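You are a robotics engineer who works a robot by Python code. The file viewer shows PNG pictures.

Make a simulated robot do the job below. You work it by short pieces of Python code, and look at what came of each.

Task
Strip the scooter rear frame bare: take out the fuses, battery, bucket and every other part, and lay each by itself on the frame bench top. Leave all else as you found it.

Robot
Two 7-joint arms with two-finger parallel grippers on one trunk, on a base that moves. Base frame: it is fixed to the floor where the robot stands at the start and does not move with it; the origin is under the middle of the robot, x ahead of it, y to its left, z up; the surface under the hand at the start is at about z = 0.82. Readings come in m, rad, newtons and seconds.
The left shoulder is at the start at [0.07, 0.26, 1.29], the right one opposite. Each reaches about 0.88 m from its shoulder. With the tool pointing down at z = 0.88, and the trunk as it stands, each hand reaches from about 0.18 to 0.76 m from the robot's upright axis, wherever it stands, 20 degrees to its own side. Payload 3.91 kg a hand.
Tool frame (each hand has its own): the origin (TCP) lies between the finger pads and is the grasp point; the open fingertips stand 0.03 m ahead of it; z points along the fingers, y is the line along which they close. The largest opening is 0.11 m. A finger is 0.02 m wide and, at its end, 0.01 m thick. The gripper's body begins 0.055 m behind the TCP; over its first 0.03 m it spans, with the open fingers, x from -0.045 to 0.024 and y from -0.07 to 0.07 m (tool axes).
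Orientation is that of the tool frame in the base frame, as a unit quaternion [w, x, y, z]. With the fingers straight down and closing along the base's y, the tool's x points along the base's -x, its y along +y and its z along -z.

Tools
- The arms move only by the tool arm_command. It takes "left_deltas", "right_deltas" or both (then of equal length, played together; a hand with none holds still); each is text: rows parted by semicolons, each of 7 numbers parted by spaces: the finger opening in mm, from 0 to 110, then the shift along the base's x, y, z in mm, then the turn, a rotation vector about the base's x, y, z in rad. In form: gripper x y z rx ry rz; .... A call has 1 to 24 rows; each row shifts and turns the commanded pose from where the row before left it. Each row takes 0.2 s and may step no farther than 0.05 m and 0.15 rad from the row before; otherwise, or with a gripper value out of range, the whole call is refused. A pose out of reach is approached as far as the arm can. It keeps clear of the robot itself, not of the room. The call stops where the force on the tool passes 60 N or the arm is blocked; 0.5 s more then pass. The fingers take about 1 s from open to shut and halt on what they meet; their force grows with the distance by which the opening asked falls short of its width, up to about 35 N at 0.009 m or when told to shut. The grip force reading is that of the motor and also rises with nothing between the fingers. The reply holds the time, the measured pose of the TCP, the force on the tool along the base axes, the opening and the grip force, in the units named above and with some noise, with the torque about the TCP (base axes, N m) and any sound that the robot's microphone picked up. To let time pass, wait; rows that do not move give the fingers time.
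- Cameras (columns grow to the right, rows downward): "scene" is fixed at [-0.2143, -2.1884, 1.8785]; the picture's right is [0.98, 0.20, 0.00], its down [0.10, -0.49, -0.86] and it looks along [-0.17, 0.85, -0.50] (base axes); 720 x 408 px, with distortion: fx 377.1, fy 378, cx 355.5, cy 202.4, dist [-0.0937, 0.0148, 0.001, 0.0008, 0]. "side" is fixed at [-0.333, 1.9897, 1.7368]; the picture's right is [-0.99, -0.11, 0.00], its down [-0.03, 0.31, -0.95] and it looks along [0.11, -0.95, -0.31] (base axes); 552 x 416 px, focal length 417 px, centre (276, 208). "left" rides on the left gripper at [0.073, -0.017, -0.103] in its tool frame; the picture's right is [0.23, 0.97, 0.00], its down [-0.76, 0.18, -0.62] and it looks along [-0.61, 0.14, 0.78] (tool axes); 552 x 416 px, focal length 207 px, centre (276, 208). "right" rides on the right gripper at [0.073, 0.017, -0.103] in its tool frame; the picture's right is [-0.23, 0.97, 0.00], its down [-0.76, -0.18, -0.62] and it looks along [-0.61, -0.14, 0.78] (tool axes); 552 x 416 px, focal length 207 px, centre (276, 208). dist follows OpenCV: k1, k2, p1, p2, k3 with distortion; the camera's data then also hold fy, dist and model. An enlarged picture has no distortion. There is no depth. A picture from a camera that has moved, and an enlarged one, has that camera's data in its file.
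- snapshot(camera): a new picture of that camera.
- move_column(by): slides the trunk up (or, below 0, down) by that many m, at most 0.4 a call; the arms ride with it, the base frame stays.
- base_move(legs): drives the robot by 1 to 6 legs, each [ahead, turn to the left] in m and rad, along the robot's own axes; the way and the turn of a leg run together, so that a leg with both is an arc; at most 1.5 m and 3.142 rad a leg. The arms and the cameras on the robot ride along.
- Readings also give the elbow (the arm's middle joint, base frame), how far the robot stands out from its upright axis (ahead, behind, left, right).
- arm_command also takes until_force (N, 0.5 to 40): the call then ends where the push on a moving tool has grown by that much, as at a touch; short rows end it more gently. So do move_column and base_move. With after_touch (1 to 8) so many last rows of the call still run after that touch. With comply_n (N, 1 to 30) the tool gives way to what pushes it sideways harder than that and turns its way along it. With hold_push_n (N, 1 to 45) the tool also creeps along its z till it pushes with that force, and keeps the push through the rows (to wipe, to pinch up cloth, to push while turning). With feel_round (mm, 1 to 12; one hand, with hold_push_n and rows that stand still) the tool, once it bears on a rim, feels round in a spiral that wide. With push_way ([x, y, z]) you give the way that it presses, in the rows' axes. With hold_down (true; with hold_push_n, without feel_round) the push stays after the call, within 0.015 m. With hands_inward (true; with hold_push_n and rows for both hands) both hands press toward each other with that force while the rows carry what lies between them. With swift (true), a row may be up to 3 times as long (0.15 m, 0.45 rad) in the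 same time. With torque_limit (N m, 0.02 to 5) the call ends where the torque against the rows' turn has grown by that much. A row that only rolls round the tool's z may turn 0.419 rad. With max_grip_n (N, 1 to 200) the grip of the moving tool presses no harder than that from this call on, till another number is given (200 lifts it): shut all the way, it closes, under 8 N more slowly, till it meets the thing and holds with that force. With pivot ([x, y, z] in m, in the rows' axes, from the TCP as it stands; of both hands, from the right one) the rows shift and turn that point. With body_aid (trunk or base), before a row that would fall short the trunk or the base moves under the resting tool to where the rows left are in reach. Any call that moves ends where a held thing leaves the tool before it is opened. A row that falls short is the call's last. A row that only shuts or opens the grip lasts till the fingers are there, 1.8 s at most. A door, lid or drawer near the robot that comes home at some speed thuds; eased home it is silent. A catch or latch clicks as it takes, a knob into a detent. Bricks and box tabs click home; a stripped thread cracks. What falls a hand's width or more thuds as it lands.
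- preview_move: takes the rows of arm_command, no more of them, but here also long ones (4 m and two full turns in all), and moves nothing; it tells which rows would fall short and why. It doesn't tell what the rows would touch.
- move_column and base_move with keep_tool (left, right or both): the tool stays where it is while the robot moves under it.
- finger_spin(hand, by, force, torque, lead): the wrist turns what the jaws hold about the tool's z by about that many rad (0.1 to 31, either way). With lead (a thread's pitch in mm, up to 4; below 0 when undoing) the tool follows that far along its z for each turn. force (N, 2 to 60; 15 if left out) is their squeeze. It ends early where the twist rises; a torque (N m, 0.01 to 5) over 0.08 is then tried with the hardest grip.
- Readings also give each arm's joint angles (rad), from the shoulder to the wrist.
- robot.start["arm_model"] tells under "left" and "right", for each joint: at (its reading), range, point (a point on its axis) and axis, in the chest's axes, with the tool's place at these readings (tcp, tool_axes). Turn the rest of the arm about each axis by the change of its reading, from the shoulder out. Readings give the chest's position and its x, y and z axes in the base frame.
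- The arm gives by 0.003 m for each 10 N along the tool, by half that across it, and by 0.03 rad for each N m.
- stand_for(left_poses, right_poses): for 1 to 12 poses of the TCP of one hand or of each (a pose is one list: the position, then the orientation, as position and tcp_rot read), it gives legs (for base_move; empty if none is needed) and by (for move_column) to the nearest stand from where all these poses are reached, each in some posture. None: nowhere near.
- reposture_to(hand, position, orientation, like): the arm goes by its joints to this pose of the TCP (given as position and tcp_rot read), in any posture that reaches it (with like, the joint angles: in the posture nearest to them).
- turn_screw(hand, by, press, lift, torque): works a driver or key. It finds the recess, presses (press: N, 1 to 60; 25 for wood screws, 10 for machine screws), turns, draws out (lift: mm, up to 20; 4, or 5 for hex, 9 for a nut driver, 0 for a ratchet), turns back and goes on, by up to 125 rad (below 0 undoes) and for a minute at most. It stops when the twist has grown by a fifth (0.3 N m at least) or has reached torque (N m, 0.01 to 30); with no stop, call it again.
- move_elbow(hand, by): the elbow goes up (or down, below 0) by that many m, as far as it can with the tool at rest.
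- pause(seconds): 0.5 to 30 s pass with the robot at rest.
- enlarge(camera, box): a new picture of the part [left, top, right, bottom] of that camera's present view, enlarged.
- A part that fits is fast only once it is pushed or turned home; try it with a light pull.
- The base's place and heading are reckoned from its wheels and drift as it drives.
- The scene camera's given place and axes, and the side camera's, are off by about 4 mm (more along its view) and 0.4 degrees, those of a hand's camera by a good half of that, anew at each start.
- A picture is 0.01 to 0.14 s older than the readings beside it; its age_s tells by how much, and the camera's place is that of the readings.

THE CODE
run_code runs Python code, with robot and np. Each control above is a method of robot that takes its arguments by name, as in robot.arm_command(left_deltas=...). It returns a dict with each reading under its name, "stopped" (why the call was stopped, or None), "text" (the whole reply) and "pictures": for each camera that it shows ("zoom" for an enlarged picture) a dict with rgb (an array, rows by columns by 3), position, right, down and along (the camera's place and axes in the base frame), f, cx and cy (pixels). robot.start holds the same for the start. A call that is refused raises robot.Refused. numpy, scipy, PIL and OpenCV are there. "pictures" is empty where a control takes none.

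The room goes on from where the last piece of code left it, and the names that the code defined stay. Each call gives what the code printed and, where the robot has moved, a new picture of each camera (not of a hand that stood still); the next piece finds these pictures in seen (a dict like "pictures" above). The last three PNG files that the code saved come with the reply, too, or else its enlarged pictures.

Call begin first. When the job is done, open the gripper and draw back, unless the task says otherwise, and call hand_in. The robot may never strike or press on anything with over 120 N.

Request:
begin()

```text
The code runs in /workdir/runs/start0.
time_s: 0.0
left_position: [0.6132, 0.1579, 1.168]
left_tcp_rot: [0.0, -0.001, 1.0, -0.001]
left_wrist_force: [0.4, 0.5, 0.7]
left_ft_torque: [0.0, 0.0, -0.02]
left_width: 0.1102
left_grasp_force: 0.0
left_joint angles: [1.991, 0.194, -1.943, 1.204, -1.459, 0.485, 2.532]
left_elbow: [0.4185, 0.3024, 1.4346]
right_position: [0.5971, -0.2613, 1.1206]
right_tcp_rot: [-0.001, -0.001, 1.0, -0.001]
right_wrist_force: [0.4, 0.2, -0.9]
right_ft_torque: [-0.02, 0.0, -0.05]
right_width: 0.1102
right_grasp_force: 0.1
right_joint angles: [1.913, 0.464, -1.895, 1.398, -1.459, 0.328, 2.473]
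right_elbow: [0.4069, -0.403, 1.3988]
trunk travel left (down, up): [-0.8, 0.14]
robot x, y, heading: [0.0014, -0.0013, -0.002]
stands out: [0.666, 0.284, 0.385, 0.483]
chest position: [0.0001, -0.0002, 1.289]
chest axes: [[1.0, 0.0, -0.0002], [0.0, 1.0, 0.0001], [0.0002, -0.0001, 1.0]]
at 0 s; pictures: scene, right, left, side
```

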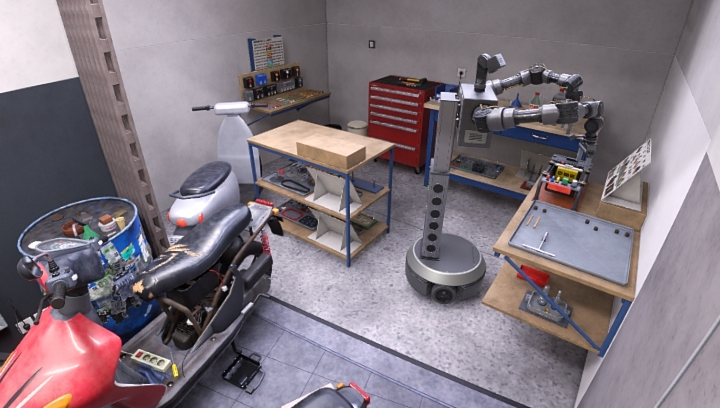

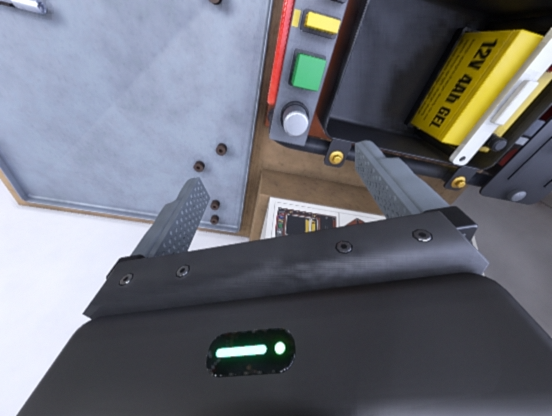

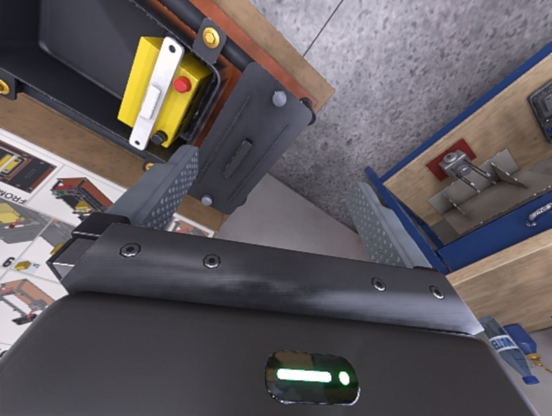

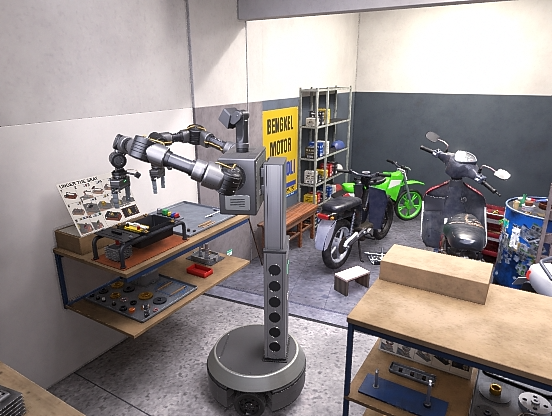

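```python
print(robot.start.keys())
print(robot.start["arm_model"])
from PIL import Image
r=robot.enlarge(camera="scene", box=[480,130,680,300])
r=robot.enlarge(camera="side", box=[40,160,240,310])
r=robot.enlarge(camera="side", box=[50,170,150,245])
print(r['text'])
```

```text
dict_keys(['stopped', 'text', 'time_s', 'left_position', 'left_tcp_rot', 'left_wrist_force', 'left_ft_torque', 'left_width', 'left_grasp_force', 'left_joint angles', 'left_elbow', 'right_position', 'right_tcp_rot', 'right_wrist_force', 'right_ft_torque', 'right_width', 'right_grasp_force', 'right_joint angles', 'right_elbow', 'trunk travel left (down, up)', 'robot x, y, heading', 'stands out', 'chest position', 'chest axes', 'pictures', 'arm_model'])
{'left': {'at': [1.99125, 0.19303, -1.94203, 1.2048, -1.45997, 0.48538, 2.53212], 'range': [[-1.15192, 2.96706], [-0.40143, 2.56563], [-2.56563, 2.56563], [0.03491, 2.51327], [-1.46608, 1.46608], [-2.00713, 2.00713], [-3.00197, 3.00197]], 'point': [[0.0697, 0.1879, 0.0001], [0.0697, 0.2602, 0.0001], [0.1714, 0.282, 0.0456], [0.4184, 0.3044, 0.1437], [0.5827, 0.1379, 0.1356], [0.6124, 0.1586, 0.067], [0.6124, 0.1586, 0.012]], 'axis': [[0.0, -1.0, 0.0001], [-0.4084, 0.0001, 0.9128], [-0.8959, -0.1918, -0.4008], [0.3171, 0.356, -0.8791], [-0.7251, -0.5065, -0.4666], [-0.5725, 0.8199, -0.0003], [-0.0003, 0.0002, 1.0]], 'slides': [False, False, False, False, False, False, False], 'tcp': [0.6124, 0.1585, -0.123], 'tool_axes': [[-1.0, 0.0, -0.0003], [0.0, 1.0, -0.0002], [0.0003, -0.0002, -1.0]]}, 'right': {'at': [1.91288, 0.46356, -1.89543, 1.39853, -1.45997, 0.32847, 2.474], 'range': [[-1.15192, 2.96706], [-0.40143, 2.56563], [-2.56563, 2.56563], [0.03491, 2.51327], [-1.46608, 1.46608], [-2.00713, 2.00713], [-3.00197, 3.00197]], 'point': [[0.0697, -0.1877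, 0.0001], [0.0697, -0.2601, 0.0001], [0.1654, -0.3108, 0.0342], [0.4042, -0.403, 0.1088], [0.5766, -0.2451, 0.0945], [0.5963, -0.2606, 0.0212], [0.5963, -0.2606, -0.0338]], 'axis': [[0.0, -1.0, 0.0001], [0.3356, -0.0001, -0.942], [0.8426, -0.4472, 0.3002], [-0.1837, 0.2854, 0.9406], [0.7433, -0.5859, 0.3229], [0.619, 0.7854, 0.0002], [0.0004, -0.0001, -1.0]], 'slides': [False, False, False, False, False, False, False], 'tcp': [0.5963, -0.2607, -0.1688], 'tool_axes': [[-1.0, -0.0001, -0.0004], [-0.0001, 1.0, -0.0001], [0.0004, -0.0001, -1.0]]}}
5.52 times; it has an f, cx and cy of its own
at 0 s; pictures: 002_zoom.png, 003_zoom.png, 004_zoom.png
```

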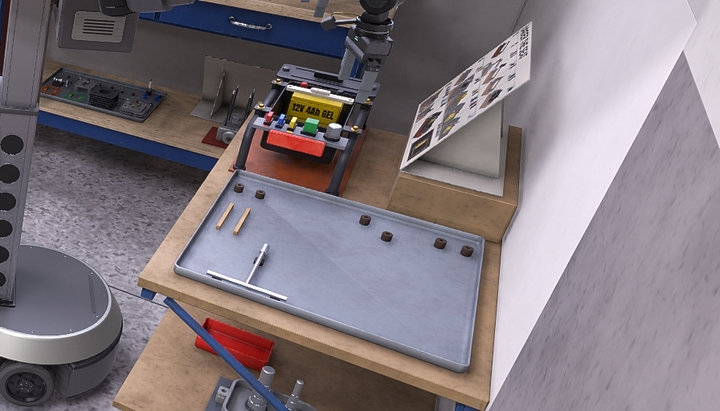

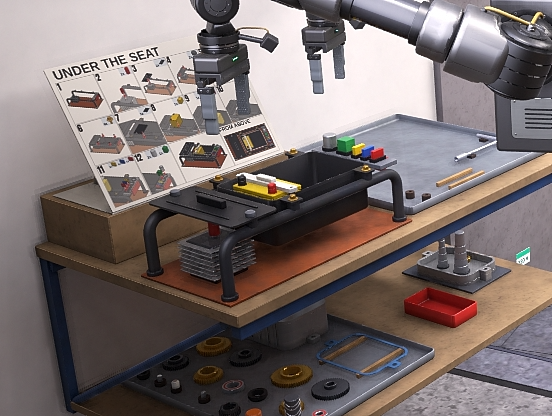

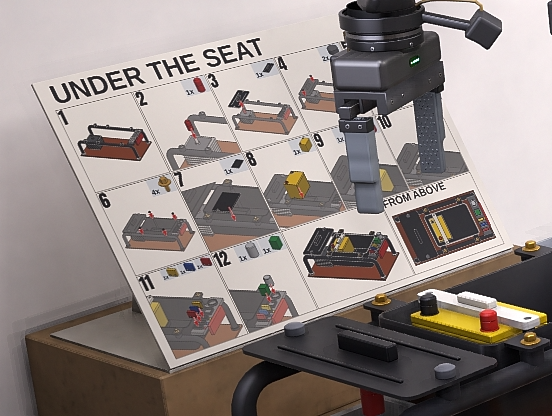

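```python
r=robot.enlarge(camera="scene", box=[525,140,605,210])
r=robot.enlarge(camera="side", box=[85,195,195,275])
r=robot.enlarge(camera="scene", box=[500,195,580,265])
for k,v in robot.start['pictures'].items():
    print(k,{a:(b if a!='rgb' else b.shape) for a,b in v.items()})
```

```text
scene {'position': array([-0.2143, -2.1884,  1.8785]), 'right': array([0.9805, 0.1966, 0.    ]), 'down': array([ 0.099 , -0.4937, -0.864 ]), 'along': array([-0.1698,  0.8471, -0.5035]), 'f': 377.1, 'cx': 355.5, 'cy': 202.4, 'fy': 378.0, 'dist': array([-0.0937,  0.0148,  0.001 ,  0.0008,  0.    ]), 'model': 'radial', 'age_s': 0.087, 'rgb': (408, 720, 3)}
right {'position': array([ 0.5241, -0.244 ,  1.223 ]), 'right': array([2.261e-01, 9.741e-01, 5.000e-04]), 'down': array([ 0.7621, -0.1772,  0.6228]), 'along': array([ 0.6068, -0.1404, -0.7824]), 'f': 206.8, 'cx': 276.0, 'cy': 208.0, 'age_s': 0.079, 'rgb': (416, 552, 3)}
left {'position': array([0.5405, 0.1421, 1.2684]), 'right': array([-2.261e-01,  9.740e-01, -3.000e-04]), 'down': array([0.7617, 0.177 , 0.6233]), 'along': array([ 0.6072,  0.1406, -0.7821]), 'f': 206.8, 'cx': 276.0, 'cy': 208.0, 'age_s': 0.079, 'rgb': (416, 552, 3)}
side {'position': array([-0.333 ,  1.9897,  1.7368]), 'right': array([-0.9936, -0.113 ,  0.    ]), 'down': array([-0.0348,  0.306 , -0.9514]), 'along': array([ 0.1075, -0.9453, -0.308 ]), 'f': 416.8, 'cx': 276.0, 'cy': 208.0, 'age_s': 0.09, 'rgb': (416, 552, 3)}
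at 0 s; pictures: 005_zoom.png, 006_zoom.png, 007_zoom.png
```

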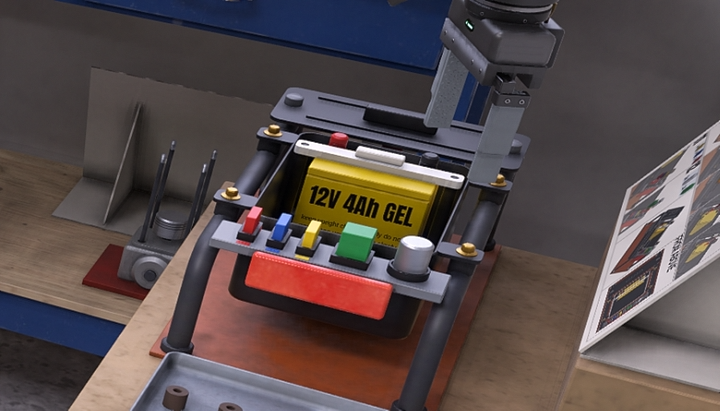

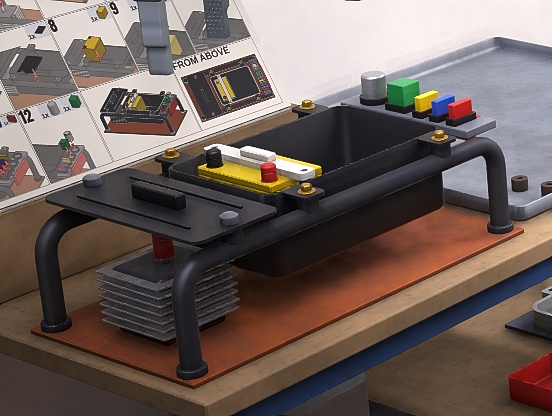

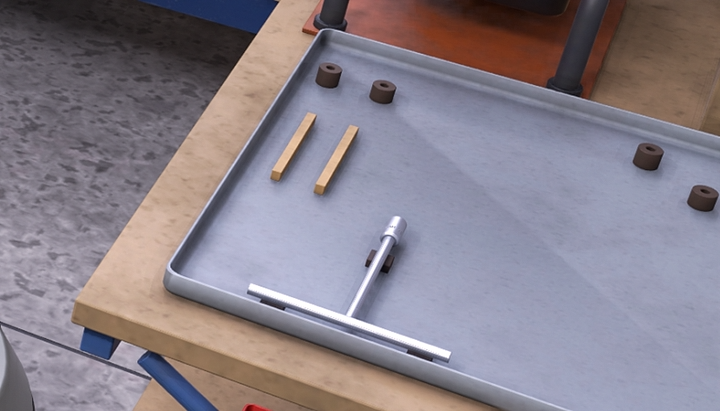

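```python
import numpy as np, cv2, time
from scipy.spatial.transform import Rotation as Rot
from PIL import Image, ImageDraw
np.set_printoptions(precision=4, suppress=True, linewidth=150)
def q2R(q): return Rot.from_quat([q[1],q[2],q[3],q[0]]).as_matrix()
def R2q(R):
    x,y,z,w=Rot.from_matrix(R).as_quat(); return [w,x,y,z]
def ray(p,u,v):
    fy=p.get('fy',p['f'])
    if 'dist' in p and p['dist'] is not None and np.any(p['dist']):
        K=np.array([[p['f'],0,p['cx']],[0,fy,p['cy']],[0,0,1]])
        x,y=cv2.undistortPoints(np.array([[[u,v]]],float),K,np.array(p['dist'],float))[0,0]
    else:
        x=(u-p['cx'])/p['f']; y=(v-p['cy'])/fy
    d=np.array(p['along'])+x*np.array(p['right'])+y*np.array(p['down'])
    return np.array(p['position'],float), d/np.linalg.norm(d)
def onz(p,u,v,z):
    o,d=ray(p,u,v); return o+d*(z-o[2])/d[2]
def proj(p,X):
    d=np.array(X)-p['position']; z=d@p['along']
    x=d@p['right']/z; y=d@p['down']/z
    if 'dist' in p and p['dist'] is not None:
        k1,k2,p1,p2,k3=p['dist']; r2=x*x+y*y; k=1+k1*r2+k2*r2**2+k3*r2**3
        x,y=x*k+2*p1*x*y+p2*(r2+2*x*x), y*k+p1*(r2+2*y*y)+2*p2*x*y
    return np.array([p['cx']+p['f']*x,p['cy']+p.get('fy',p['f'])*y])
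def tri(obs):
    A=np.zeros((3,3));b=np.zeros(3);rs=[]
    for p,u,v in obs:
        o,d=ray(p,u,v);M=np.eye(3)-np.outer(d,d);A+=M;b+=M@o;rs.append((o,M))
    X=np.linalg.solve(A,b)
    return X,np.array([np.linalg.norm(M@(X-o)) for o,M in rs])*1000
S=dict(robot.start)
def upd(r):
    for k,v in r.items():
        if k not in('pictures',): S[k]=v
    return r
def pose(h): return np.array(S[h+'_position']), q2R(S[h+'_tcp_rot'])
RD=np.array([[-1.,0,0],[0,1,0],[0,0,-1]])
def Rz(a): return Rot.from_rotvec([0,0,np.radians(a)]).as_matrix()
def Ry(a): return Rot.from_rotvec([0,np.radians(a),0]).as_matrix()
def Rx(a): return Rot.from_rotvec([np.radians(a),0,0]).as_matrix()
zs=robot.enlarge(camera="scene", box=[525,140,605,210])['pictures']['zoom']
zd=robot.enlarge(camera="side", box=[85,195,195,275])['pictures']['zoom']
print({a:(b if a!='rgb' else b.shape) for a,b in zs.items()})
for n,a,b in [('bolt near-left',(273,130),(306,188)),('bolt near right',(231,192),(439,136)),('bolt far right',(467,248),(307,104)),('bolt far left',(499,179),(171,153)),('can',(417,243),(373,74)),('green',(358,231),(403,82)),('pin near',(294,97),(229,215))]:
    print(n,tri([(zs,*a),(zd,*b)]))
```

```text
{'position': array([-0.2143, -2.1884,  1.8785]), 'right': array([0.9805, 0.1966, 0.    ]), 'down': array([ 0.099 , -0.4937, -0.864 ]), 'along': array([-0.1698,  0.8471, -0.5035]), 'f': 2127.9, 'cx': -862.0, 'cy': 367.9, 'age_s': 0.087, 'rgb': (411, 720, 3)}
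bolt near-left (array([0.5561, 0.0772, 0.964 ]), array([1.1197, 1.1197]))
bolt near right (array([ 0.4765, -0.0928,  0.9635]), array([0.9449, 0.9449]))
bolt far right (array([ 0.6652, -0.1811,  0.9638]), array([0.4211, 0.4211]))
bolt far left (array([ 0.7459, -0.0108,  0.9637]), array([0.8304, 0.8304]))
can (array([ 0.6023, -0.2278,  0.9866]), array([1.2157, 1.2157]))
green (array([ 0.5581, -0.2071,  0.9848]), array([1.7656, 1.7656]))
pin near (array([0.5973, 0.1659, 0.9679]), array([0.8065, 0.8065]))
at 0 s; pictures: 008_zoom.png, 009_zoom.png
```

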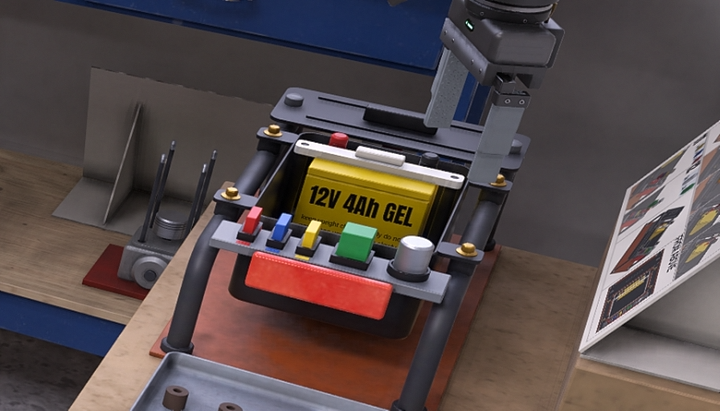

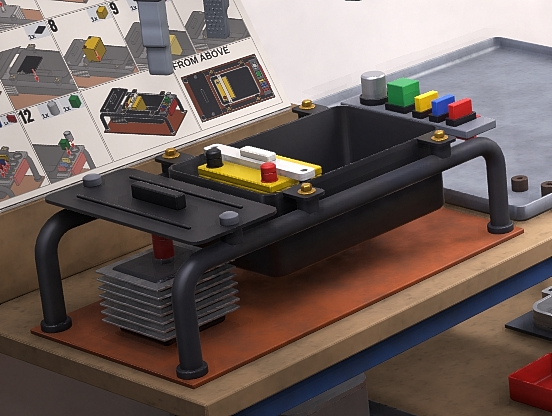

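```python
z1=robot.enlarge(camera="scene", box=[480,130,680,300])['pictures']['zoom']
z2=robot.enlarge(camera="side", box=[40,160,240,310])['pictures']['zoom']
print('man TL',tri([(z1,531,22),(z2,43,70)]))
print('man BL',tri([(z1,418,105),(z2,113,215)]))
print('man BR',tri([(z1,402,168),(z2,284,153)]))
print('plate NR',tri([(z1,233,170),(z2,440,217)]))
for n,uv in [('bench NR',(138,281)),('bench FR',(491,399)),('bench far',(503,245))]: print(n,onz(z1,*uv,0.82))
for n,uv in [('bench NL',(239,318)),('bench FL',(35,247))]: print(n,onz(z2,*uv,0.82))
for n,uv in [('tray NR',(174,265)),('tray FR',(468,367)),('tray FL',(484,237)),('tray NL',(238,170))]: print(n,onz(z1,*uv,0.835))
def rows_between(p0,R0,p1,R1,g,ms=0.045,mr=0.14,nmin=1):
    dp=np.array(p1)-p0; rv=Rot.from_matrix(R1@R0.T).as_rotvec()
    n=max(nmin,int(np.ceil(np.linalg.norm(dp)/ms)),int(np.ceil(np.linalg.norm(rv)/mr)))
    return [[g,*(dp/n*1000),*(rv/n)] for i in range(n)]
def fmt(rows): return '; '.join(' '.join(['%.2f'%r[0]]+['%.3f'%x for x in r[1:4]]+['%.5f'%x for x in r[4:]]) for r in rows)
G={'left':110,'right':110}
def st(h):
    p,R=pose(h)
    return f"{h} p={p} z={R[:,2]} y={R[:,1]} F={S[h+'_wrist_force']} T={S[h+'_ft_torque']} w={S[h+'_width']} gf={S[h+'_grasp_force']}"
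def pv(h,p1,R1):
    p0,R0=pose(h)
    rows=rows_between(p0,R0,p1,R1,G[h],ms=0.1,mr=0.3)
    return robot.preview_move(**{h+'_deltas':fmt(rows)})['text']
print(pv('left',[0.70,0.0,1.20],Rz(-25)@Ry(-45)@RD))
```

```text
man TL (array([1.0491, 0.0252, 1.1805]), array([0.1885, 0.1885]))
man BL (array([0.9114, 0.0903, 0.9189]), array([1.2912, 1.2912]))
man BR (array([ 0.7391, -0.2903,  0.9215]), array([3.006, 3.006]))
plate NR (array([ 0.3922, -0.2195,  0.8273]), array([25.1157, 25.1157]))
bench NR [ 0.1397 -0.7001  0.82  ]
bench FR [ 0.692  -0.9257  0.82  ]
bench far [ 0.932  -0.4106  0.82  ]
bench NL [0.5789 0.2865 0.82  ]
bench FL [1.119  0.0402 0.82  ]
tray NR [ 0.2139 -0.6501  0.835 ]
tray FR [ 0.6756 -0.8657  0.835 ]
tray FL [ 0.8898 -0.4101  0.835 ]
tray NL [ 0.4289 -0.2042  0.835 ]
every row is in reach
at 0 s; pictures: scene, side, 010_zoom.png, 011_zoom.png
```

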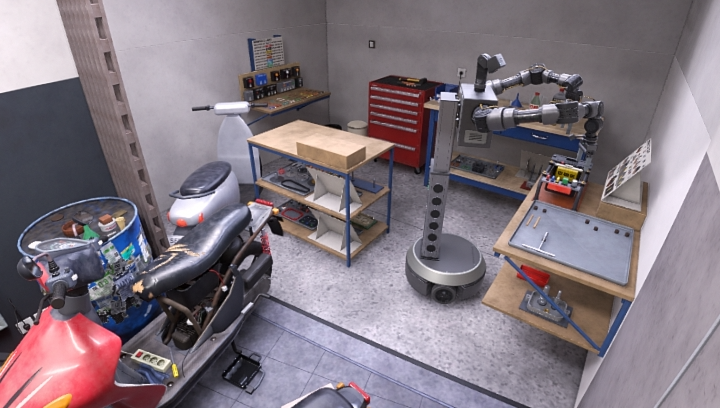

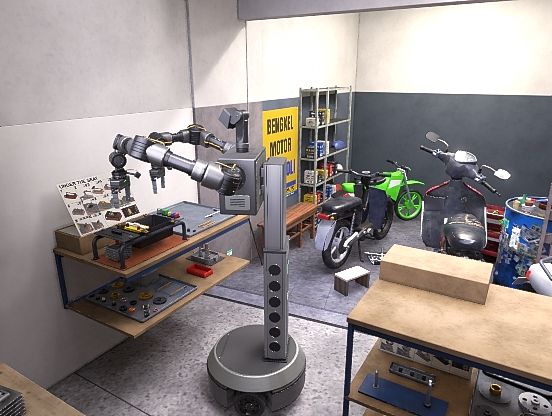

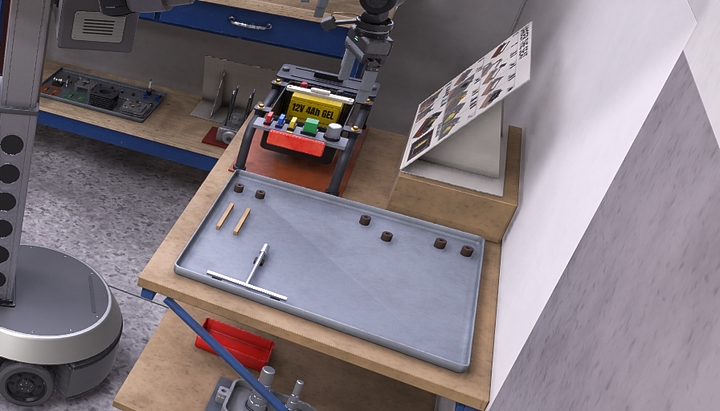

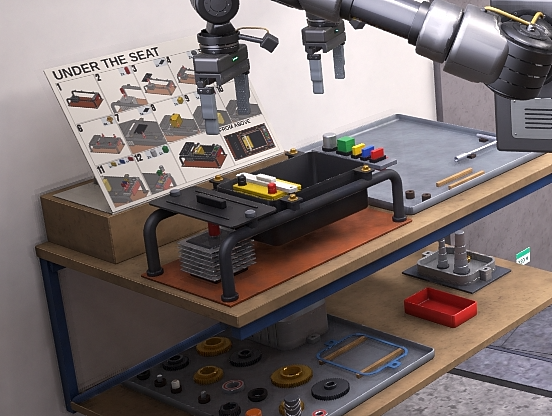

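```python
def go(h,p1=None,R1=None,g=None,ms=0.045,mr=0.14,nmin=1,hold=0,quiet=False,**kw):
    p0,R0=pose(h)
    if p1 is None: p1=p0
    if R1 is None: R1=R0
    if g is not None: G[h]=g
    rows=rows_between(p0,R0,np.array(p1,float),R1,G[h],ms,mr,nmin)+[[G[h],0,0,0,0,0,0]]*hold
    while rows:
        r=upd(robot.arm_command(**{h+'_deltas':fmt(rows[:24])},**kw)); rows=rows[24:]
        if r['stopped']: print('STOPPED',r['stopped']); break
    if not quiet: print(st(h))
    for k in r:
        if 'sound' in k or 'heard' in k: print(k,r[k])
    return r
r=go('left',[0.76,-0.03,1.20],Rz(-25)@Ry(-50)@RD)
print(r['text'])
```

```text
left p=[ 0.7604 -0.0294  1.1996] z=[ 0.697  -0.317  -0.6432] y=[0.418  0.9084 0.0053] F=[-0.2, 0.6, 0.3] T=[0.01, 0.0, 0.02] w=0.1102 gf=0.1
time_s: 2.3
left_position: [0.7604, -0.0294, 1.1996]
left_tcp_rot: [0.413, 0.195, 0.885, -0.088]
left_wrist_force: [-0.2, 0.6, 0.3]
left_ft_torque: [0.01, 0.0, 0.02]
left_width: 0.1102
left_grasp_force: 0.1
left_joint angles: [1.894, 0.023, -1.941, 1.115, -0.721, -0.136, 2.321]
left_elbow: [0.4307, 0.2423, 1.3995]
right_position: [0.5974, -0.2614, 1.1202]
right_tcp_rot: [-0.001, -0.001, 1.0, -0.001]
right_wrist_force: [-0.9, -1.2, 0.1]
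right_ft_torque: [0.02, -0.05, -0.01]
right_width: 0.1102
right_grasp_force: 0.1
right_joint angles: [1.909, 0.464, -1.897, 1.398, -1.457, 0.326, 2.475]
right_elbow: [0.4069, -0.403, 1.3988]
left joints allow a turn about the tool's z of: [5.76, -2.967]
trunk travel left (down, up): [-0.8, 0.14]
robot x, y, heading: [0.0014, -0.0013, -0.002]
stands out: [0.815, 0.284, 0.326, 0.483]
chest position: [0.0015, -0.0004, 1.2916]
chest axes: [[1.0, 0.0001, -0.0003], [-0.0001, 1.0, 0.0002], [0.0003, -0.0002, 1.0]]
at 2 s; pictures: scene, left, side
```

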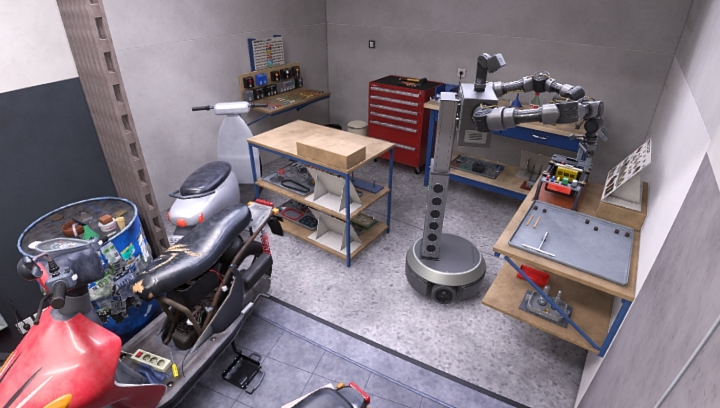

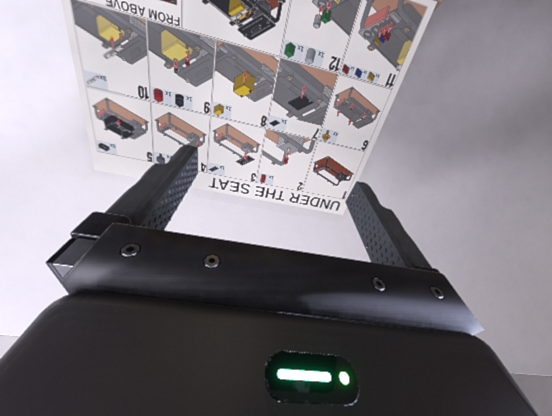

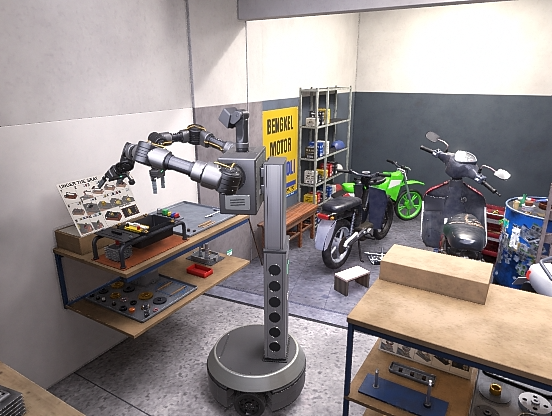

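```python
def zoom(cam,box,name=None,rot=False,scale=1):
    p=robot.enlarge(camera=cam,box=[int(round(b)) for b in box])['pictures']['zoom']
    if name:
        im=Image.fromarray(p['rgb'])
        if rot: im=im.rotate(180)
        if scale!=1: im=im.resize((int(im.width*scale),int(im.height*scale)),Image.LANCZOS)
        im.save(name)
    return p
def mosaic(cam,box,nx,ny,name,rot=False):
    l,t,r_,b=box; w=(r_-l)//nx; h=(b-t)//ny
    rows=[]
    for j in range(ny):
        rows.append(np.hstack([zoom(cam,[l+i*w,t+j*h,l+(i+1)*w,t+(j+1)*h])['rgb'] for i in range(nx)]))
    im=np.vstack(rows)
    if rot: im=im[::-1,::-1]
    Image.fromarray(np.ascontiguousarray(im)).save(name); return im
mosaic('left',[236,60,420,198],2,2,'m1.png',True)
mosaic('left',[70,20,254,184],2,2,'m2.png',True)
mosaic('left',[250,0,434,92],2,1,'m3.png',True);
```

```text
at 2 s; pictures: m1.png, m2.png, m3.png
```

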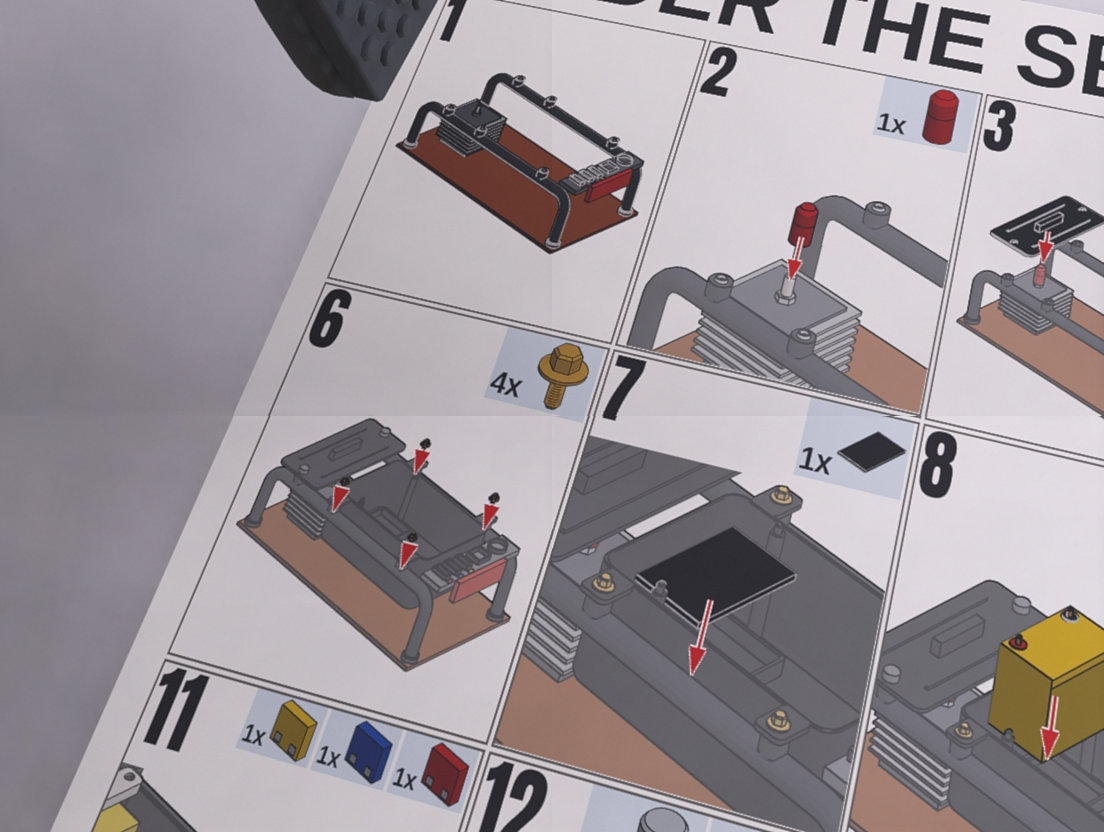

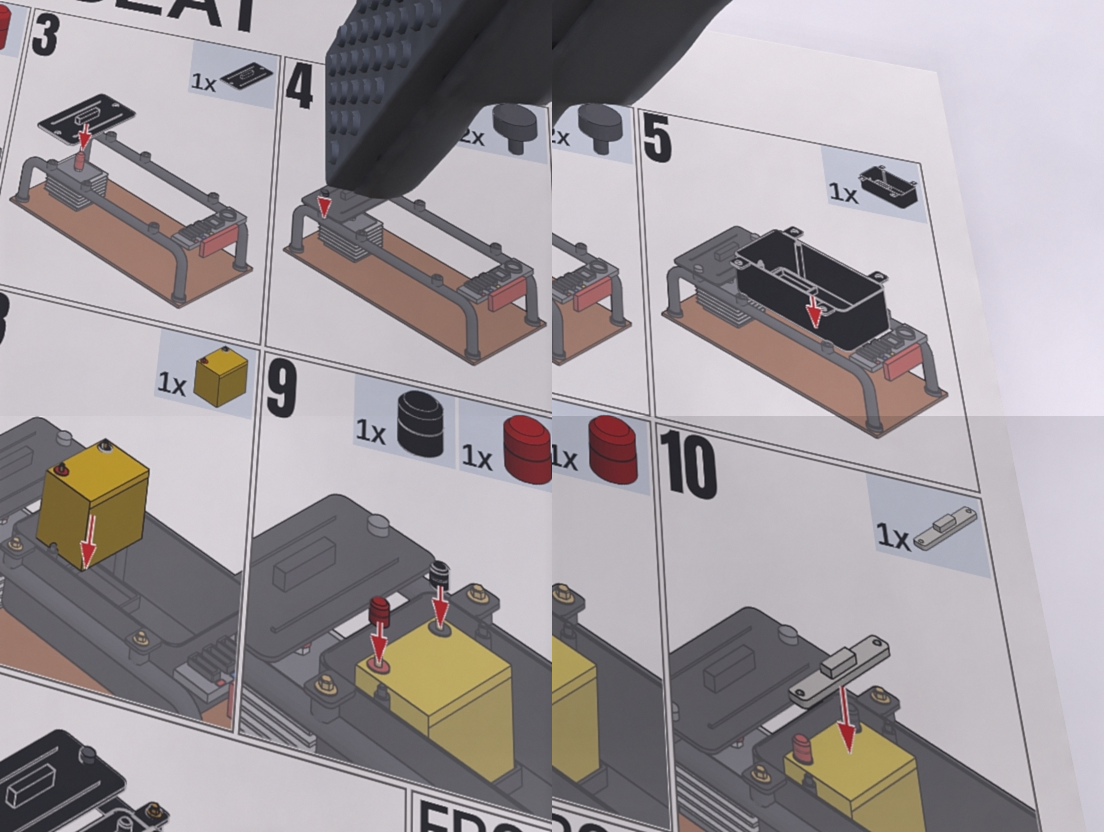

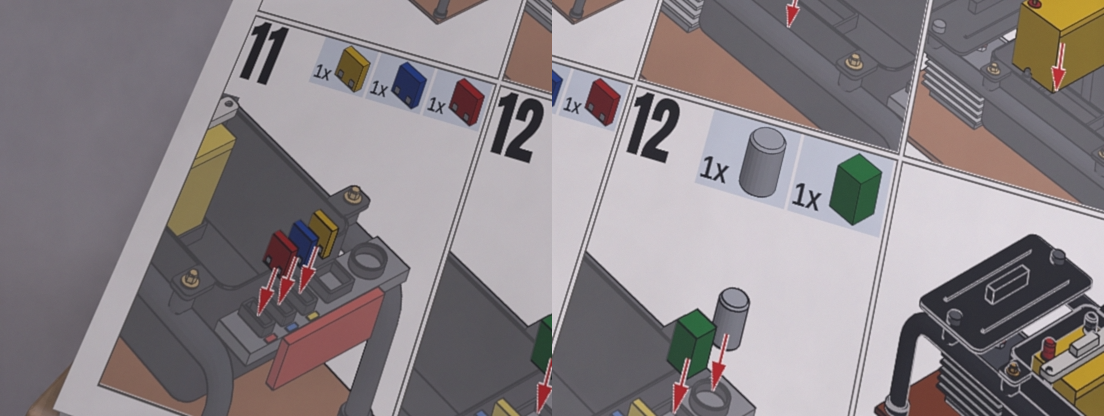

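```python
r=go('left',[0.74,-0.06,1.18],Rz(-25)@Ry(-25)@RD)
Image.fromarray(r['pictures']['left']['rgb']).rotate(180).save('m0.png')
```

```text
left p=[ 0.7384 -0.0607  1.1809] z=[ 0.3824 -0.1854 -0.9052] y=[ 0.4267  0.9044 -0.005 ] F=[-0.3, -1.3, 0.2] T=[0.01, -0.02, 0.01] w=0.1102 gf=0.0
Traceback (most recent call last):
  File "code7", line 3, in <module>
    Image.fromarray(r['pictures']['left']['rgb']).rotate(180).save('m0.png')
                    ~~~~~~~~~~~~~^^^^^^^^
KeyError: 'left'
at 4 s; pictures: scene, left, side
```

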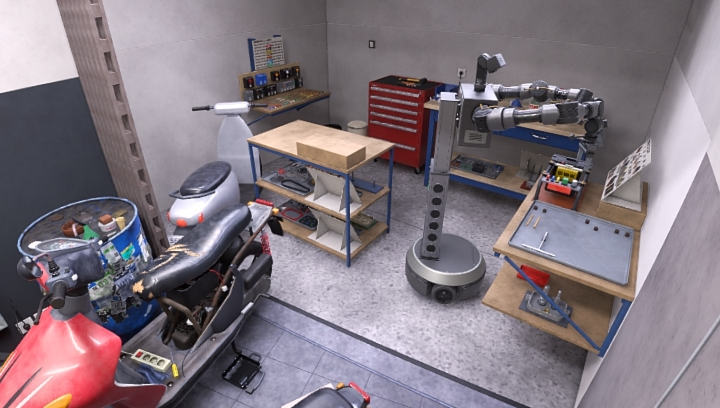

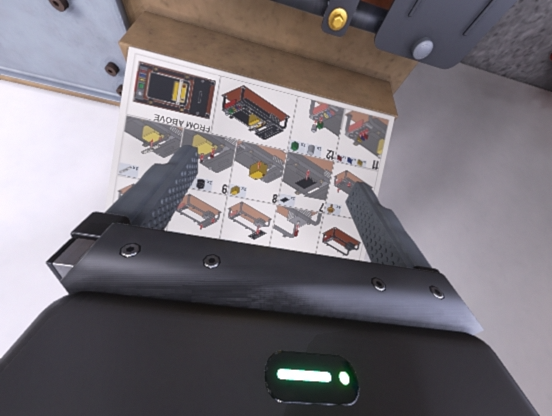

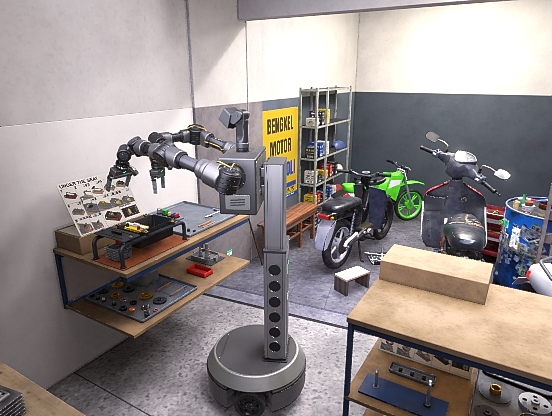

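```python
mosaic('left',[125,55,309,147],2,1,'m1.png',True)
for i in range(5):
    r=upd(robot.pause(seconds=0.5)); print(r['left_position'],r['left_tcp_rot'],r['left_wrist_force'])
r=go('left',[0.58,0.12,1.17],RD)
r=upd(robot.base_move(legs=[[0,np.radians(-25)]]))
print(r['text'])
```

```text
[0.7388, -0.0612, 1.1804] [0.212, 0.213, 0.953, -0.05] [0.0, 0.2, -0.3]
[0.7389, -0.0598, 1.1797] [0.212, 0.213, 0.953, -0.05] [0.0, -0.7, 0.4]
[0.739, -0.0595, 1.1797] [0.212, 0.213, 0.953, -0.05] [0.5, -0.2, 0.7]
[0.739, -0.0594, 1.1797] [0.212, 0.213, 0.953, -0.05] [-0.3, 0.1, -0.6]
[0.739, -0.0594, 1.1797] [0.212, 0.213, 0.953, -0.05] [-0.1, 0.1, 0.7]
left p=[0.5798 0.1206 1.1729] z=[ 0.002 -0.002 -1.   ] y=[-0.002  1.    -0.002] F=[-0.7, 0.0, 0.2] T=[-0.01, 0.02, -0.03] w=0.1102 gf=0.1
time_s: 10.1
left_position: [0.576, -0.1376, 1.1719]
left_tcp_rot: [0.0, 0.218, 0.976, 0.0]
left_wrist_force: [-0.1, 0.0, -0.2]
left_ft_torque: [-0.01, -0.01, 0.0]
left_width: 0.1102
left_grasp_force: 0.0
left_joint angles: [2.086, 0.159, -2.033, 1.408, -1.288, 0.562, 2.782]
left_elbow: [0.4895, 0.0938, 1.4637]
right_position: [0.4299, -0.4899, 1.121]
right_tcp_rot: [-0.001, 0.217, 0.976, 0.001]
right_wrist_force: [-0.1, -0.3, -0.4]
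right_ft_torque: [0.01, 0.01, 0.0]
right_width: 0.1102
right_grasp_force: 0.0
right_joint angles: [1.909, 0.463, -1.895, 1.398, -1.459, 0.326, 2.475]
right_elbow: [0.1955, -0.5392, 1.4008]
trunk travel left (down, up): [-0.802, 0.138]
robot x, y, heading: [0.0006, -0.0, -0.442]
stands out: [0.651, 0.284, 0.369, 0.484]
chest position: [-0.0007, -0.0014, 1.2914]
chest axes: [[0.9057, -0.4239, -0.0001], [0.4239, 0.9057, 0.0009], [-0.0003, -0.0009, 1.0]]
at 10 s; pictures: scene, right, left, side, m1.png
```

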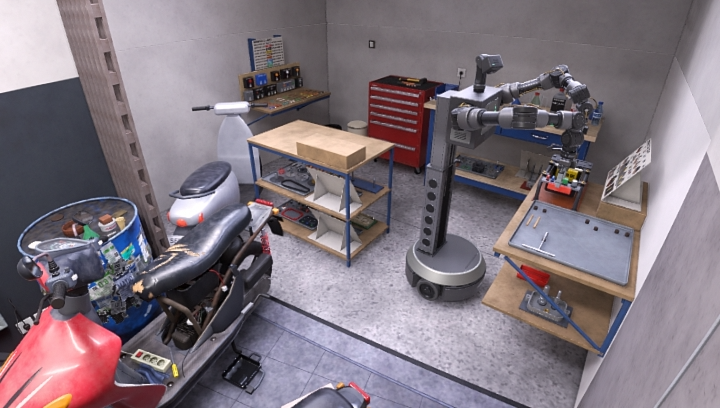

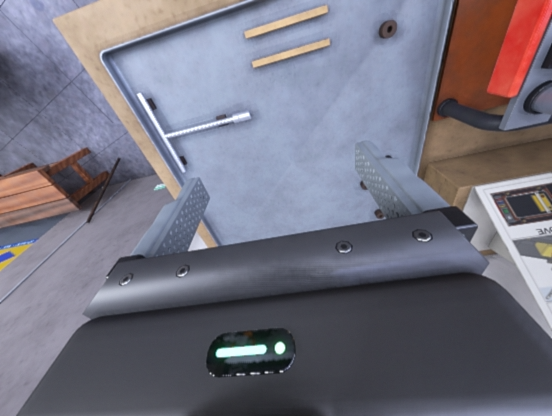

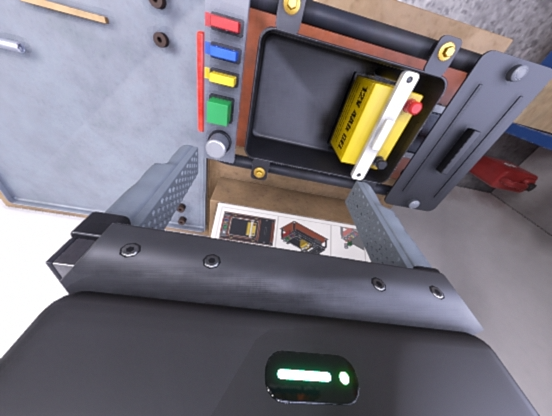

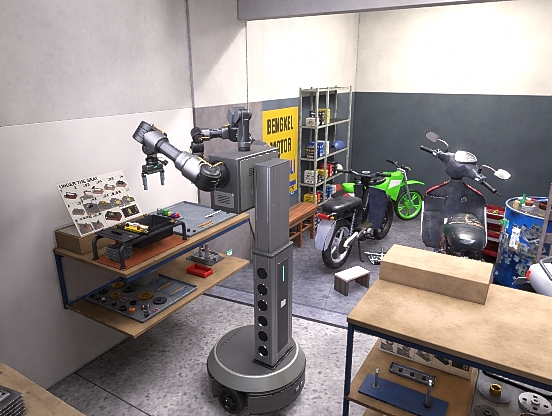

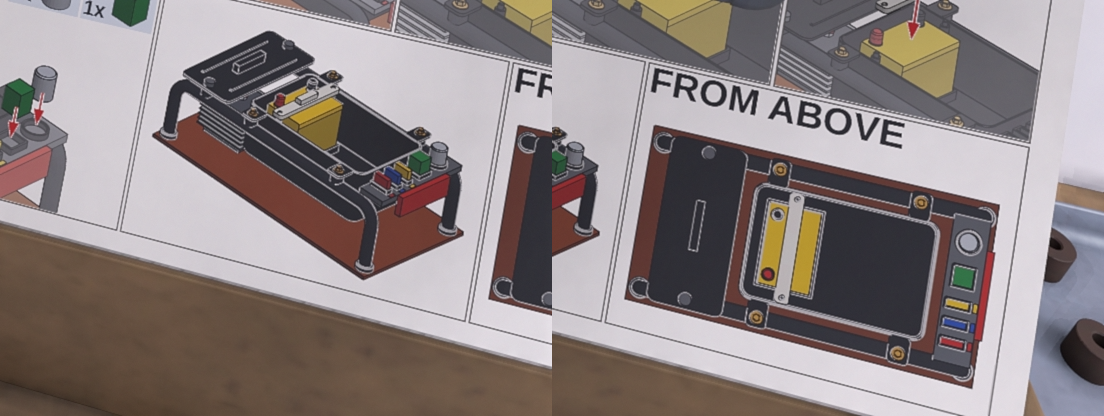

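```python
B=Rz(-25.1)   # bench->base
def tob(p):
    q=dict(p)
    for k in('position','right','down','along'): q[k]=B.T@np.array(p[k])
    return q
def pose(h): return B.T@np.array(S[h+'_position']), B.T@q2R(S[h+'_tcp_rot'])
def fmt(rows):
    out=[]
    for r in rows:
        d=B@np.array(r[1:4],float); w=B@np.array(r[4:7],float)
        out.append(' '.join(['%.2f'%r[0]]+['%.3f'%x for x in d]+['%.5f'%x for x in w]))
    return '; '.join(out)
def F(h): return B.T@np.array(S[h+'_wrist_force'])
def st(h):
    p,R=pose(h)
    yaw=np.degrees(np.arctan2(-R[0,1],R[1,1]))
    return f"{h} p={p} z={np.round(R[:,2],3)} yaw={yaw:.1f} F={np.round(F(h),1)} T={np.round(B.T@np.array(S[h+'_ft_torque']),2)} w={S[h+'_width']} gf={S[h+'_grasp_force']} j={S[h+'_joint angles']}"
def extra(r):
    known=('time_s','left_','right_','trunk travel','robot x','stands out','chest ','left joints allow','right joints allow')
    for l in r['text'].split('\n'):
        if l and not l.startswith(known): print('  >>',l)
def send(h,rows,quiet=False,**kw):
    while rows:
        r=upd(robot.arm_command(**{h+'_deltas':fmt(rows[:24])},**kw)); rows=rows[24:]
        extra(r)
        if r['stopped']: print('STOPPED',r['stopped']); break
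    if not quiet: print(st(h))
    return r
def go(h,p1=None,R1=None,g=None,ms=0.045,mr=0.14,nmin=1,hold=0,quiet=False,**kw):
    p0,R0=pose(h)
    if p1 is None: p1=p0
    if R1 is None: R1=R0
    if g is not None: G[h]=g
    rows=rows_between(p0,R0,np.array(p1,float),R1,G[h],ms,mr,nmin)+[[G[h],0,0,0,0,0,0]]*hold
    return send(h,rows,quiet,**kw)
def rel(h,d,n=1,hold=0,quiet=False,**kw):
    d=np.array(d,float)*1000; n=max(n,int(np.ceil(np.linalg.norm(d)/45)))
    return send(h,[[G[h],*(d/n),0,0,0]]*n+[[G[h],0,0,0,0,0,0]]*hold,quiet,**kw)
def grip(h,g,n=2,quiet=False,**kw):
    G[h]=g; return send(h,[[g,0,0,0,0,0,0]]*n,quiet,**kw)
def wait(s=0.5):
    r=upd(robot.pause(seconds=s)); extra(r); return r
PICS=[]
def snap(c,settle=True):
    if settle: wait(0.5)
    r=robot.snapshot(camera=c); p=tob(r['pictures'][c]); p['cam']=c
    if c in('left','right'): p['tp'],p['tR']=pose(c)
    PICS.append(p); return p
def zoom(cam,box,name=None,rot=False,scale=1):
    p=tob(robot.enlarge(camera=cam,box=[int(round(b)) for b in box])['pictures']['zoom']); p['cam']=cam
    if cam in('left','right'): p['tp'],p['tR']=pose(cam)
    if name:
        im=Image.fromarray(p['rgb'])
        if rot: im=im.rotate(180)
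        if scale!=1: im=im.resize((int(im.width*scale),int(im.height*scale)),Image.LANCZOS)
        im.save(name)
    return p
def TD(yaw=0,pitch=0,roll=0): return Rz(yaw)@Ry(-pitch)@Rx(roll)@RD
print(st('left'));print(st('right'))
for p,R in [([0.60,0.2,1.12],TD(0)),([0.60,0.2,1.12],TD(60)),([0.60,0.2,1.12],TD(-60)),([0.60,0.2,1.12],TD(90)),([0.60,0.2,1.12],TD(-90)),([0.60,0.2,1.12],TD(170))]:
    print(pv('left',p,R))
```

```text
left p=[0.58   0.1197 1.1719] z=[ 0.  0. -1.] yaw=-0.1 F=[-0.1 -0.  -0.2] T=[-0.   -0.01  0.  ] w=0.1102 gf=0.0 j=[2.086, 0.159, -2.033, 1.408, -1.288, 0.562, 2.782]
right p=[ 0.5971 -0.2613  1.121 ] z=[-0.002  0.002 -1.   ] yaw=0.0 F=[ 0.  -0.3 -0.4] T=[0.   0.01 0.  ] w=0.1102 gf=0.0 j=[1.909, 0.463, -1.895, 1.398, -1.459, 0.326, 2.475]
every row is in reach
left hand would fall short: row 2, 3, 4 (row 2: joint 5, 7 at its end (1 is at the shoulder); short by 0.016 m and 0.192 rad; another posture of the arm reaches the last pose; with body_aid the robot looks for a place from which the rows are in reach)
every row is in reach
left hand would fall short: row 2, 3, 4, 5, 6 (row 2: joint 5, 7 at its end (1 is at the shoulder); short by 0.012 m and 0.209 rad; another posture of the arm reaches the last pose; with body_aid the robot looks for a place from which the rows are in reach)
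every row is in reach
left hand would fall short: row 2, 3, 4, 5, 6, 7, 8, 9, 10 (row 2: joint 5, 7 at its end (1 is at the shoulder); short by 0.009 m and 0.279 rad; another posture of the arm reaches the last pose; with body_aid the robot looks for a place from which the rows are in reach)
at 10 s; pictures: scene, side
```

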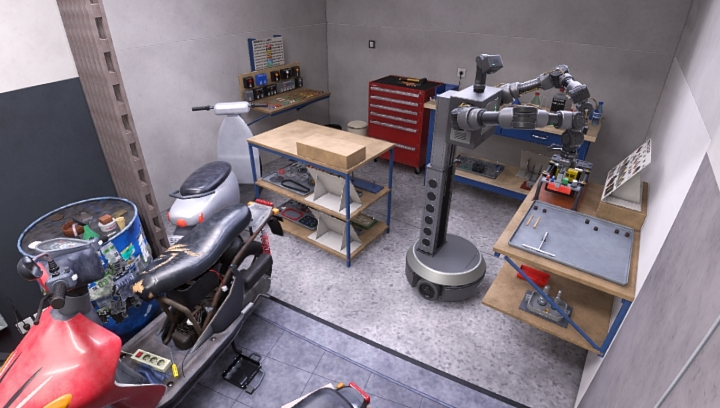

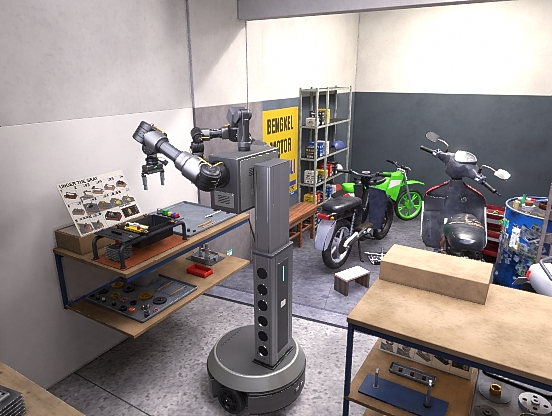

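```python
LV=[]
for p,R in [([0.66,0.12,1.12],TD(0)),([0.66,0.30,1.12],TD(0)),([0.62,0.25,1.12],TD(-45)),([0.58,0.22,1.12],TD(-90)),([0.56,0.08,1.12],TD(-90)),([0.50,0.12,1.12],TD(-135)),([0.50,0.22,1.12],TD(-180))]:
    t=pv('left',p,R)
    if 'every' not in t: print(p,t); continue
    go('left',p,R); LV.append(snap('left'))
def sheet(ps,name,nx=3):
    ims=[p['rgb'] for p in ps]
    while len(ims)%nx: ims.append(np.zeros_like(ims[0]))
    Image.fromarray(np.vstack([np.hstack(ims[i:i+nx]) for i in range(0,len(ims),nx)])).save(name)
sheet(LV,'s.png')
```

```text
left p=[0.6581 0.1194 1.1192] z=[-0.002 -0.    -1.   ] yaw=-0.1 F=[-0.5  0.6  0.2] T=[-0.02 -0.01 -0.01] w=0.1102 gf=0.2 j=[1.93, -0.037, -2.248, 0.897, -1.243, 0.705, 2.499]
left p=[0.6603 0.3028 1.121 ] z=[-0.002 -0.002 -1.   ] yaw=0.1 F=[-0.1  1.3 -0.6] T=[0.   0.01 0.  ] w=0.1102 gf=0.2 j=[1.979, 0.302, -2.328, 1.037, -1.216, 0.649, 2.274]
left p=[0.6188 0.2465 1.1184] z=[ 0.003  0.004 -1.   ] yaw=-45.1 F=[0.  0.1 0.2] T=[-0.01  0.02  0.04] w=0.1102 gf=0.1 j=[2.049, 0.321, -2.274, 1.356, -1.136, 0.55, 1.78]
left p=[0.5801 0.2215 1.1186] z=[ 0.  0. -1.] yaw=-89.8 F=[ 0.7 -0.2 -0.8] T=[-0.   -0.01  0.02] w=0.1102 gf=0.1 j=[2.07, 0.361, -2.194, 1.557, -1.145, 0.471, 1.152]
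left p=[0.5589 0.0786 1.1205] z=[-0.004  0.005 -1.   ] yaw=-90.2 F=[ 0.3  0.5 -0.2] T=[-0.02  0.   -0.01] w=0.1102 gf=0.1 j=[2.026, 0.093, -2.061, 1.491, -1.166, 0.489, 1.382]
left p=[0.4993 0.1225 1.121 ] z=[ 0.006  0.002 -1.   ] yaw=-134.6 F=[ 0.4 -0.1 -0.1] T=[0.   0.02 0.02] w=0.1102 gf=0.0 j=[2.124, 0.241, -2.1, 1.864, -1.054, 0.4, 0.806]
left p=[0.5005 0.2204 1.1191] z=[-0.005 -0.005 -1.   ] yaw=179.6 F=[ 0.8 -0.2 -0.2] T=[-0.01 -0.   -0.02] w=0.1102 gf=0.1 j=[2.18, 0.454, -2.218, 1.941, -1.045, 0.387, -0.169]
at 24 s; pictures: scene, left, side, s.png
```

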